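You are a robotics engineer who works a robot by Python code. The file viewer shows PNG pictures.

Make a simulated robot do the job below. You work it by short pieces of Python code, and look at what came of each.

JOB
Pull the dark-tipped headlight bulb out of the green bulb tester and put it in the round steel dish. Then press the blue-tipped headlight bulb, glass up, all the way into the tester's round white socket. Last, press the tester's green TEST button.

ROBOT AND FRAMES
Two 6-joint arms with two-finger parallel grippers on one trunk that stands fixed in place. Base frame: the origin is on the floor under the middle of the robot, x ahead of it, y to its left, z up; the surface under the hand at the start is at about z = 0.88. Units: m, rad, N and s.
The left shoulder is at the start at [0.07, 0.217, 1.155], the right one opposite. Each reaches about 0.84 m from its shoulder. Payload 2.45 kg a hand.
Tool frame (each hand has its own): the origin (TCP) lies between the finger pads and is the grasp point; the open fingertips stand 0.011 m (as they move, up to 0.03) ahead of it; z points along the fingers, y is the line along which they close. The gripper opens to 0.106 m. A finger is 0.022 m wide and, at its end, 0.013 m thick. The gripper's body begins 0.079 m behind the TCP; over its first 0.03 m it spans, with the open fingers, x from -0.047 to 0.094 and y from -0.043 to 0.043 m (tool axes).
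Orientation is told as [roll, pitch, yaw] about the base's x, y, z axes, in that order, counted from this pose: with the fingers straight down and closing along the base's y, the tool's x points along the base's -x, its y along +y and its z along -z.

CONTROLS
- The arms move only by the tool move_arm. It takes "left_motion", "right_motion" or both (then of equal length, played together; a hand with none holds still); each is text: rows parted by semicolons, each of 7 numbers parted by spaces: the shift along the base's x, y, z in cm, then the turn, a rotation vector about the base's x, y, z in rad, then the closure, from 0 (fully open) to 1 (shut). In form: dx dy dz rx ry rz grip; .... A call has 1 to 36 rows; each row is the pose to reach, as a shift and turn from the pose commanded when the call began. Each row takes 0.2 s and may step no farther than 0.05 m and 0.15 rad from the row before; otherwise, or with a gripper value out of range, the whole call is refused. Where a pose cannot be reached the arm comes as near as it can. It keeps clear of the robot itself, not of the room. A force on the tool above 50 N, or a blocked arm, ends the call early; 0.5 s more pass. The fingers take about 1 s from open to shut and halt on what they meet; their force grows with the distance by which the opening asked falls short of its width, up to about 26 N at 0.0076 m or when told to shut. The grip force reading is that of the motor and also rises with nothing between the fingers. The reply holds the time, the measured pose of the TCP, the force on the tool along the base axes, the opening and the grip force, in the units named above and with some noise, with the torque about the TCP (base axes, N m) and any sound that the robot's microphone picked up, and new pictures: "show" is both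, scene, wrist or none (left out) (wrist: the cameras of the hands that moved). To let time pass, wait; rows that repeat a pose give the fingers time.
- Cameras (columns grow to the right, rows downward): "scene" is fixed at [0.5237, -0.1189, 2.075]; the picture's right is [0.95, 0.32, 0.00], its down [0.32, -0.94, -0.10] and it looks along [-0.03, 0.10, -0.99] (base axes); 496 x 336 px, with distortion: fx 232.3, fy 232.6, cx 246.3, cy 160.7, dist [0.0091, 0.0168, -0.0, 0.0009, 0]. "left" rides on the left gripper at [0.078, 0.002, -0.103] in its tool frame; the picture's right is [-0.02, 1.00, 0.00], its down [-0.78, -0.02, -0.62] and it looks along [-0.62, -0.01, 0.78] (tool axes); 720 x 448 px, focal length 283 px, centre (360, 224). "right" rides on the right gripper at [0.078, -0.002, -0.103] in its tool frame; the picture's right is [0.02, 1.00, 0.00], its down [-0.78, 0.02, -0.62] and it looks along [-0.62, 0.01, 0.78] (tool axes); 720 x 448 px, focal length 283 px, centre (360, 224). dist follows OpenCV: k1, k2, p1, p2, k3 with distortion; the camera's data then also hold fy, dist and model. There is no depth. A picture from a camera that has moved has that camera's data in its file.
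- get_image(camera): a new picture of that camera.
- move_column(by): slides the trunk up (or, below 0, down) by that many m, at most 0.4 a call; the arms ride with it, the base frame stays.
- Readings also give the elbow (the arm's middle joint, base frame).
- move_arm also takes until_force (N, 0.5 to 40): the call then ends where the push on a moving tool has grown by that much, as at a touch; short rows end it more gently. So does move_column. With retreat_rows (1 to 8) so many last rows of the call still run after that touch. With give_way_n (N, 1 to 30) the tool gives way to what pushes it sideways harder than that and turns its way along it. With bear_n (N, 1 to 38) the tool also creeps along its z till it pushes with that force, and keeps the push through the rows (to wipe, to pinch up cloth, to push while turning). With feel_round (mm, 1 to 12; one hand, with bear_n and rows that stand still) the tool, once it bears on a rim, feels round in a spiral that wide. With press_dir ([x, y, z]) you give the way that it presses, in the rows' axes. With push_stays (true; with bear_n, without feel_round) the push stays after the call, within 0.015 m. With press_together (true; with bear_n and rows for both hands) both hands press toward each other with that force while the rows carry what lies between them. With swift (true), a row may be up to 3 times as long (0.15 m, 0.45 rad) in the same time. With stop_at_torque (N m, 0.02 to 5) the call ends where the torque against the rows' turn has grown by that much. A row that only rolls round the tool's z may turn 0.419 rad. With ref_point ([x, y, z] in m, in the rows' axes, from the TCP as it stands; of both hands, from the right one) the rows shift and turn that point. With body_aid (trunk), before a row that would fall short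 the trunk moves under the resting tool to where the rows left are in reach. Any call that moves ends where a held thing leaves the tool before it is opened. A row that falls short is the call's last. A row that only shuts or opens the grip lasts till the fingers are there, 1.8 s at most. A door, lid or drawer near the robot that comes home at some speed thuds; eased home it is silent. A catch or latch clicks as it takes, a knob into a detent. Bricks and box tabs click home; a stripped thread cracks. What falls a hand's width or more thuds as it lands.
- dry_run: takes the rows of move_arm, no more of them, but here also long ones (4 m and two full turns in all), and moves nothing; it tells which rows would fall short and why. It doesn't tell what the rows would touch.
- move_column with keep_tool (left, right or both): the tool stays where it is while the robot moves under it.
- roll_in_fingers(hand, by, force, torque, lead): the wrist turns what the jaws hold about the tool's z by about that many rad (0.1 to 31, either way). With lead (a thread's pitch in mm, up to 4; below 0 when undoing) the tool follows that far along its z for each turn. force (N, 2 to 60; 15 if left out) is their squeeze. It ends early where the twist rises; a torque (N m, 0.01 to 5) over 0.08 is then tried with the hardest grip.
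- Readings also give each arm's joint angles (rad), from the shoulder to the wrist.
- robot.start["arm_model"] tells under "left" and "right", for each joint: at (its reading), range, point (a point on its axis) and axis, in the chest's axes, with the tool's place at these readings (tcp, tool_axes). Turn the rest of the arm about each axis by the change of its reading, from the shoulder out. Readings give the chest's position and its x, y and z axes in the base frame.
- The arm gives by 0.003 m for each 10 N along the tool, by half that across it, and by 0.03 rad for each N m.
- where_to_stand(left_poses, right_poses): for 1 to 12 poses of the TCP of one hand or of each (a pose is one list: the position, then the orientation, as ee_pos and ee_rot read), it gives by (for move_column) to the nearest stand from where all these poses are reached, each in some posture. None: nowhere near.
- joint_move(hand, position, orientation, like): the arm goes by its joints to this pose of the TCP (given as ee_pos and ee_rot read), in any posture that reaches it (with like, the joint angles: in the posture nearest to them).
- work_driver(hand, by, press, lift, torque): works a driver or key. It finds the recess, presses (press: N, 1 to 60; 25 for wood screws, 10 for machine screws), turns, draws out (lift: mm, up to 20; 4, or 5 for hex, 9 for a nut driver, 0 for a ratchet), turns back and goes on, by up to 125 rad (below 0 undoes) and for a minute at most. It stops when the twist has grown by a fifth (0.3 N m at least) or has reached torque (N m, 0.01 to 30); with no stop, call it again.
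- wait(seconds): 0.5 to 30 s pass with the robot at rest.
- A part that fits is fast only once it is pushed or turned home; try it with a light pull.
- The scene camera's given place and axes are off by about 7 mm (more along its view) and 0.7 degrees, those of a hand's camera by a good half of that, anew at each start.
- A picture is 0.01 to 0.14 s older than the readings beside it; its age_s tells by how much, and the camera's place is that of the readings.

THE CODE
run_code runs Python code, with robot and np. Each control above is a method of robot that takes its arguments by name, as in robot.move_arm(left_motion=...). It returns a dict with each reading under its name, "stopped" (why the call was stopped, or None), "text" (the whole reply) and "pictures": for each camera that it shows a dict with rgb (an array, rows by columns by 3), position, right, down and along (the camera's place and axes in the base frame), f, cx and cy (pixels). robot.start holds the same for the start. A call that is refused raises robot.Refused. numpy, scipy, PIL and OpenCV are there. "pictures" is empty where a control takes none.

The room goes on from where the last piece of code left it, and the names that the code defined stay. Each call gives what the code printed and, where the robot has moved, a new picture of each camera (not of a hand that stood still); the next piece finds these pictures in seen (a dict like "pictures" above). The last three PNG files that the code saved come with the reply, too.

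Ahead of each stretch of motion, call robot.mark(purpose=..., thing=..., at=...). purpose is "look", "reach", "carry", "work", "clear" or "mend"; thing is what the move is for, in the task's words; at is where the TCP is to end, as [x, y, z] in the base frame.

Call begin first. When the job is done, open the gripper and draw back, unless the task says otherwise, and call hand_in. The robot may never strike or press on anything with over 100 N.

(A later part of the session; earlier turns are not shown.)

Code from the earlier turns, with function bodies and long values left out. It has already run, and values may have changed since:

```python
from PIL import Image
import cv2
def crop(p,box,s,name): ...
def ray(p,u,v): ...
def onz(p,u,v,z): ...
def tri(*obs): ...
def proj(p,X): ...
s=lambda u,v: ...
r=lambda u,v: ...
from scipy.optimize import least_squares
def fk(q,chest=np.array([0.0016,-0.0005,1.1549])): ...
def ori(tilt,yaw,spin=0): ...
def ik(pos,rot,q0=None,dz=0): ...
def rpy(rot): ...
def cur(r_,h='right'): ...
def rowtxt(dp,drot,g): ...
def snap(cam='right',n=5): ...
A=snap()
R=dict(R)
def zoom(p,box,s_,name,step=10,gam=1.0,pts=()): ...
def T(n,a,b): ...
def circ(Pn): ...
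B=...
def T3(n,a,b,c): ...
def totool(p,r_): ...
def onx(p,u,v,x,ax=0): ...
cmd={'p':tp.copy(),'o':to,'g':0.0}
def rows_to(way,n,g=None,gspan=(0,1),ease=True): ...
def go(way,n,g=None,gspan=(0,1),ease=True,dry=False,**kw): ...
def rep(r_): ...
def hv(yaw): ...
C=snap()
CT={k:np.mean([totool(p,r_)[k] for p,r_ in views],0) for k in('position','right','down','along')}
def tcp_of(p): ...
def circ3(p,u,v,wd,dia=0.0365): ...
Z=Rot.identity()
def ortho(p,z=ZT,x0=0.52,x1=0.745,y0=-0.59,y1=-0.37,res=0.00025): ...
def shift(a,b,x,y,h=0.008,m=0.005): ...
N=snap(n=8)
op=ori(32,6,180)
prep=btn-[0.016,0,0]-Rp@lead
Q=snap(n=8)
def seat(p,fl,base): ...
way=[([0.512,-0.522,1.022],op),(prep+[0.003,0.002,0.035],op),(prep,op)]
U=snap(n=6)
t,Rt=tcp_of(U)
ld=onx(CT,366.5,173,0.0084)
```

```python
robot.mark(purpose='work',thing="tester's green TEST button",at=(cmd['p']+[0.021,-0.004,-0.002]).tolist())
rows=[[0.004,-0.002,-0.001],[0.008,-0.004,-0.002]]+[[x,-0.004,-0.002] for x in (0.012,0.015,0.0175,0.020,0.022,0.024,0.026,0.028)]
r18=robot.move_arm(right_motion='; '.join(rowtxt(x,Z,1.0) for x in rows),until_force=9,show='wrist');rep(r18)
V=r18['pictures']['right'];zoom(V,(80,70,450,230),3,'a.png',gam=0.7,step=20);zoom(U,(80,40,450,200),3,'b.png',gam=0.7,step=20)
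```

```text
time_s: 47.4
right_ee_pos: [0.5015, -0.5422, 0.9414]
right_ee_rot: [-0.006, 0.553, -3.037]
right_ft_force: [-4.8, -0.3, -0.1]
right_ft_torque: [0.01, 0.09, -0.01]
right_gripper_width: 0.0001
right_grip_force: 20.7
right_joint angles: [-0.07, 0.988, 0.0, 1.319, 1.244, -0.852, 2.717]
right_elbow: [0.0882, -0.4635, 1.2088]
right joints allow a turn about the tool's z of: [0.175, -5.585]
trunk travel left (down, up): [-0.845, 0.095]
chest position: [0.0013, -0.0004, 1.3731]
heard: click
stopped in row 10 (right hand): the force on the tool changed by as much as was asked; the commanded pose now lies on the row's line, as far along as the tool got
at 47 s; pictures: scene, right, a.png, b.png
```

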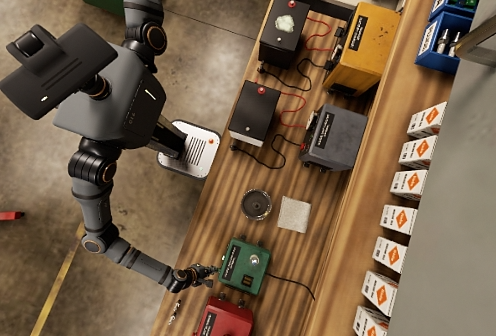

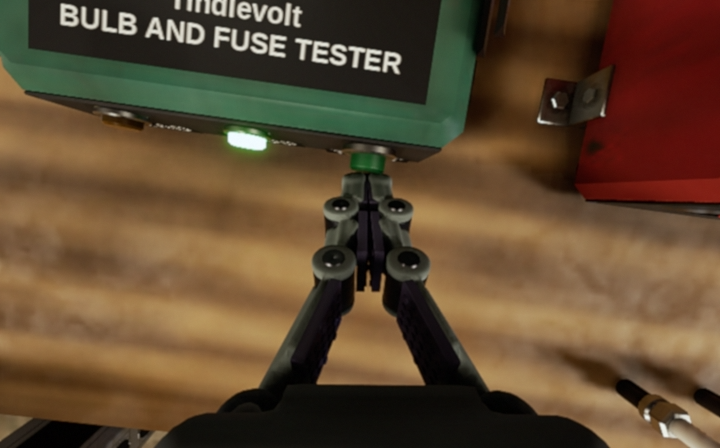

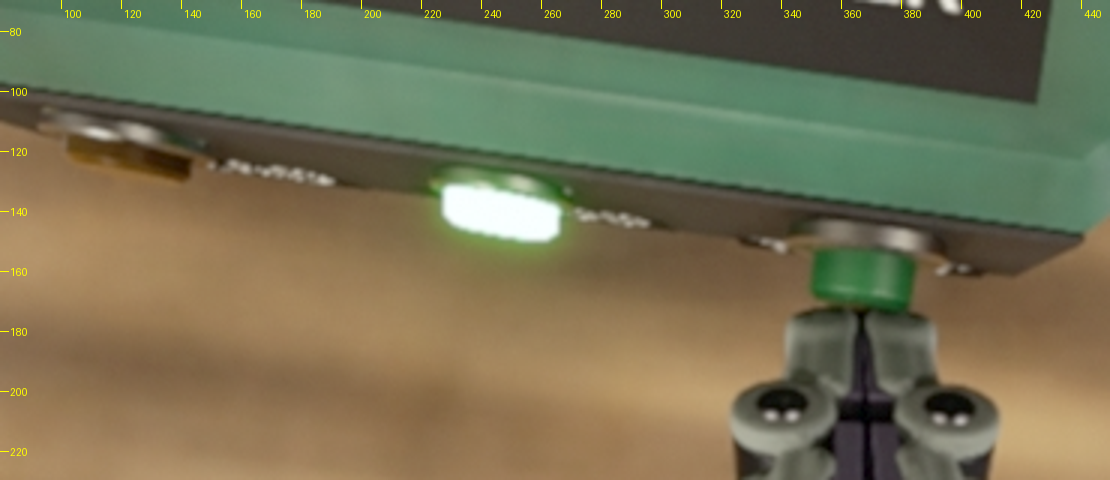

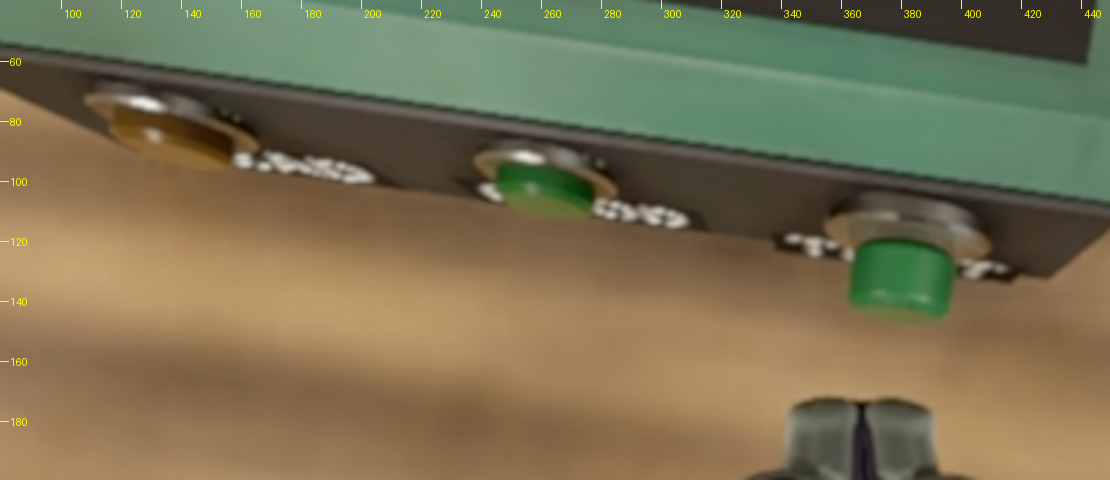

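```python
cmd.update(p=np.array([0.503,-0.5435,0.9415]),o=op,g=1.0)
end=np.array([0.51,-0.46,1.085])
way=[([0.484,-0.541,0.946],op),([0.485,-0.515,0.995],ori(30,12,180)),(end,ori(28,20,180))]
q=np.array(r18['right_joint angles'])
for w_ in way: print(ik(np.array(w_[0]),w_[1],q0=q,dz=0.218))
t_=go(way,9,g=0.0,gspan=(0.35,1),dry=True);print(t_)
if t_.startswith('every'):
    robot.mark(purpose='clear',thing="tester's green TEST button",at=end.tolist())
    r19=go(way,9,g=0.0,gspan=(0.35,1))
    W=snap();crop(W,(0,0,720,448),2,'a.png');S2=snap('scene',6);crop(S2,(160,170,340,336),6,'b.png')
```

```text
(array([-0.21,  1.08,  0.  ,  1.41,  1.32, -0.76,  2.78]), 0.0, array([ 0.07, -0.48,  1.23]))
(array([-0.3 ,  1.3 ,  0.  ,  1.55,  1.47, -0.76,  2.82]), 0.0, array([ 0.07, -0.5 ,  1.29]))
(array([-0.12,  1.37,  0.  ,  1.71,  1.48, -1.01,  2.89]), 0.0, array([ 0.09, -0.51,  1.31]))
right hand would fall short: row 6 (row 6: the arm can't take that pose from this posture; short by 0.013 m and 0.017 rad; another posture of the arm reaches the last pose; with body_aid the robot looks for a place from which the rows are in reach)
at 47 s; pictures: scene
```

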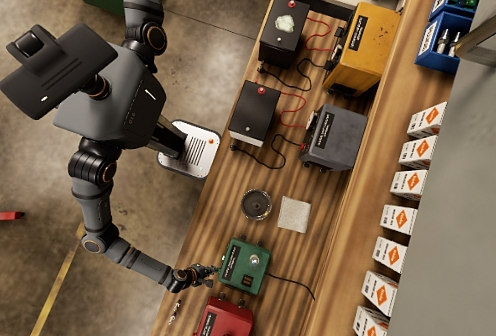

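```python
end=np.array([0.525,-0.44,1.075])
way=[([0.486,-0.540,0.946],op),([0.490,-0.505,0.99],ori(28,10,180)),(end,ori(24,18,180))]
t_=go(way,9,g=0.0,gspan=(0.4,1),dry=True);print(t_)
if t_.startswith('every'):
    robot.mark(purpose='clear',thing="tester's green TEST button",at=end.tolist())
    r19=go(way,9,g=0.0,gspan=(0.4,1))
    W=snap();crop(W,(0,0,720,448),2,'a.png');S2=snap('scene',6);crop(S2,(160,170,340,336),6,'b.png')
```

```text
every row is in reach
time_s: 49.9
right_ee_pos: [0.5253, -0.4404, 1.0766]
right_ee_rot: [-0.001, 0.413, -2.826]
right_ft_force: [0.0, 0.2, -0.3]
right_ft_torque: [-0.02, 0.01, 0.02]
right_gripper_width: 0.1054
right_grip_force: 0.1
right_joint angles: [0.138, 1.04, 0.0, 1.686, 1.145, -1.36, 2.925]
right_elbow: [0.1182, -0.4743, 1.2275]
right joints allow a turn about the tool's z of: [0.0, -5.934]
trunk travel left (down, up): [-0.845, 0.095]
chest position: [0.0026, 0.0005, 1.3725]
at 50 s; pictures: scene, right, a.png, b.png
```

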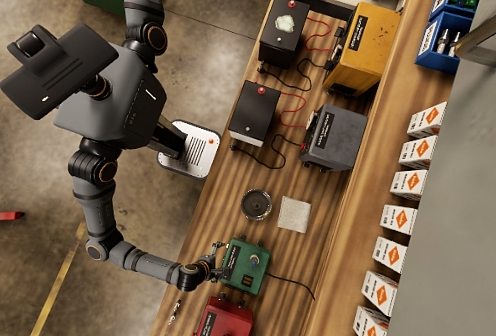

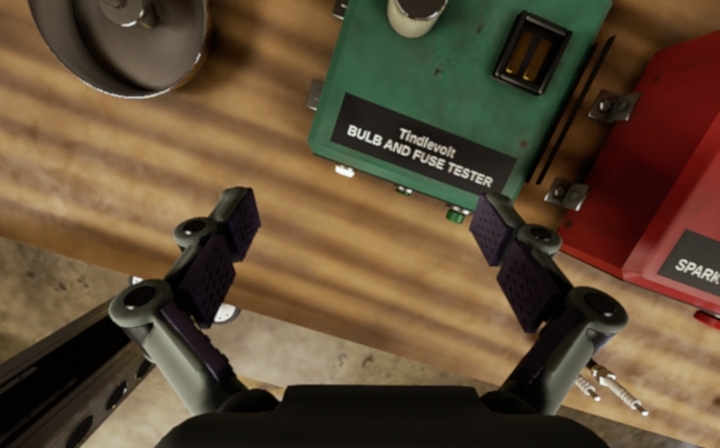

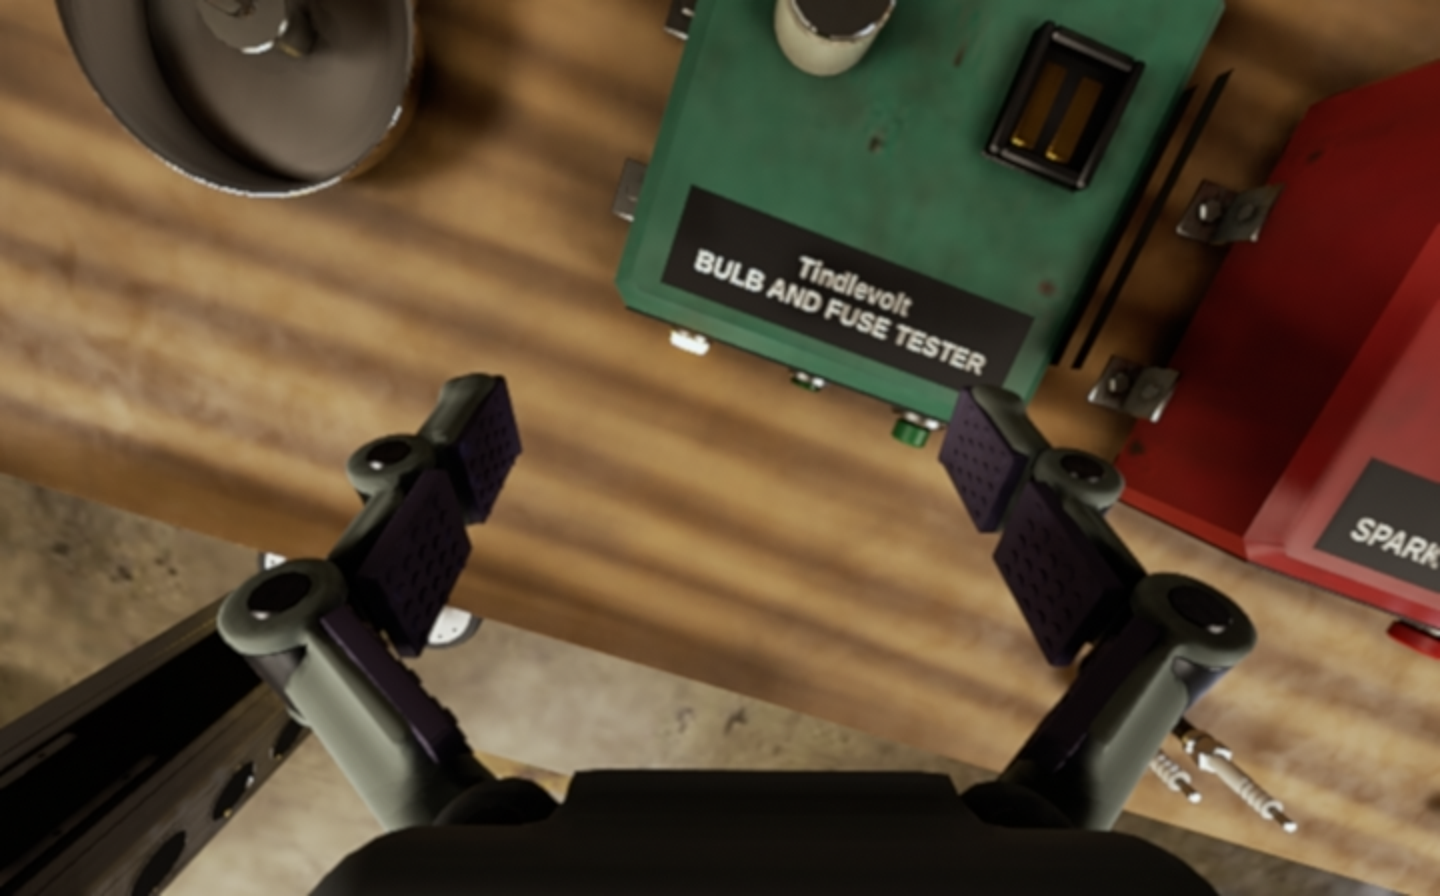

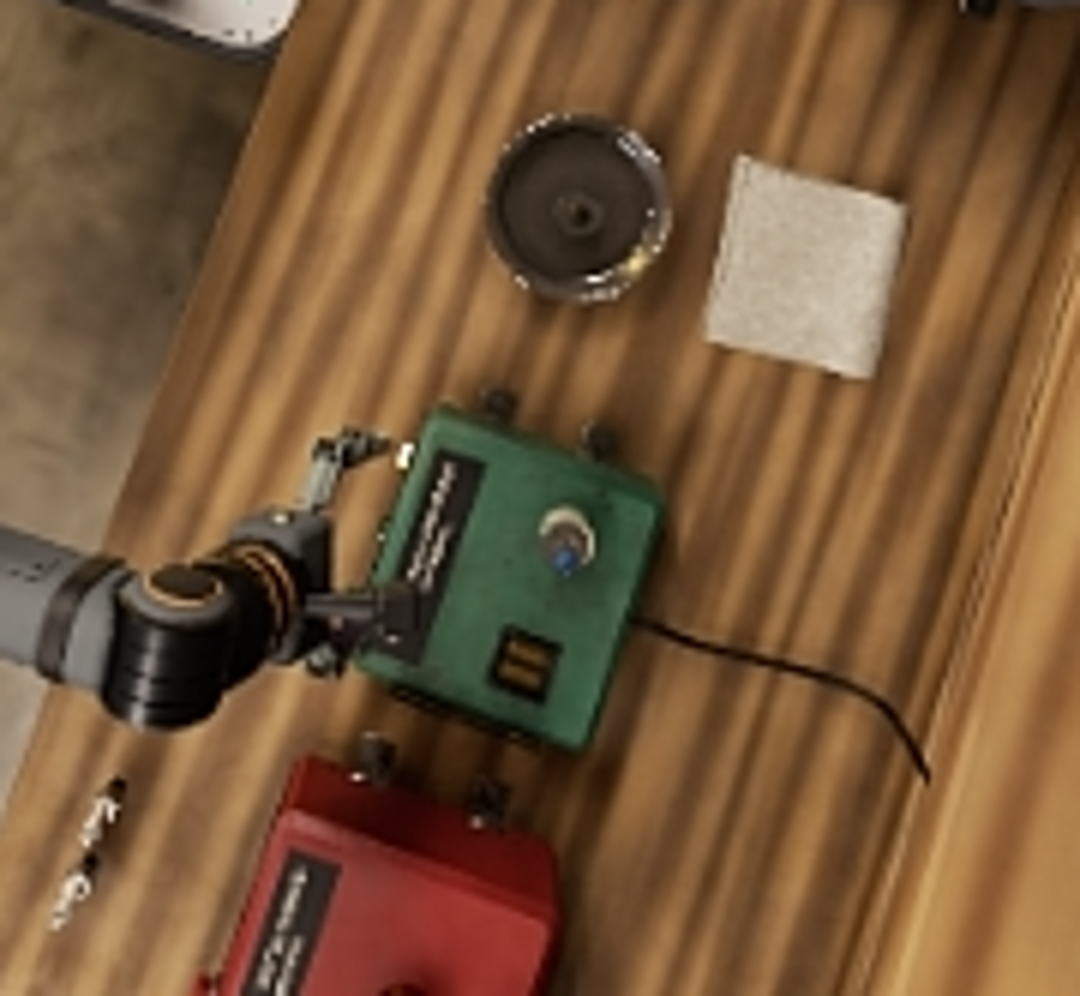

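```python
def front(p,x=0.5345,res=0.00012):
    ys=np.arange(-0.385,-0.575,-res);zs=np.arange(0.95,0.878,-res);Zz,Y=np.meshgrid(zs,ys,indexing='ij')
    d=np.stack([np.full_like(Y,x),Y,Zz],-1)-np.array(p['position']);zz=d@np.array(p['along'])
    u=360+p['f']*(d@np.array(p['right']))/zz;v=224+p['f']*(d@np.array(p['down']))/zz
    return cv2.remap(p['rgb'],u.astype(np.float32),v.astype(np.float32),cv2.INTER_CUBIC)
Image.fromarray(np.vstack([front(U),front(R,0.54)])).save('a.png')
```

```text
at 50 s; pictures: a.png
```

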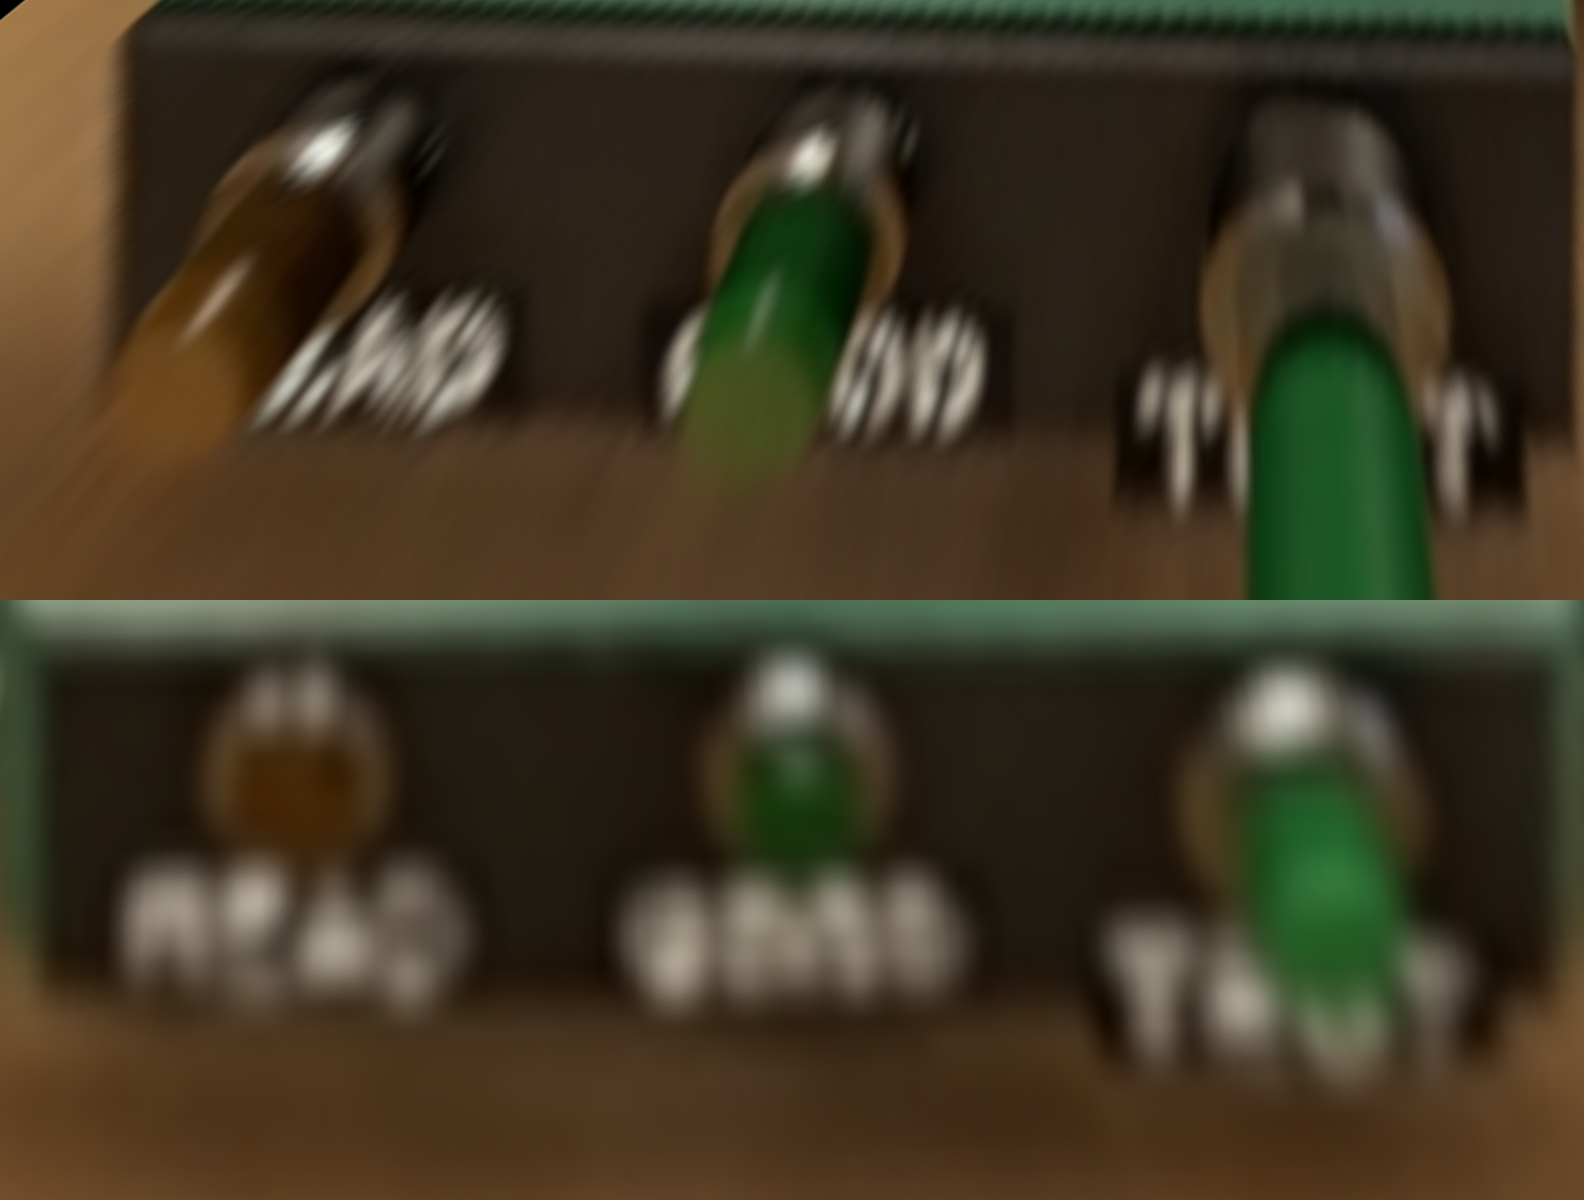

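Request:
hand_in()

```text
Handed in.
```

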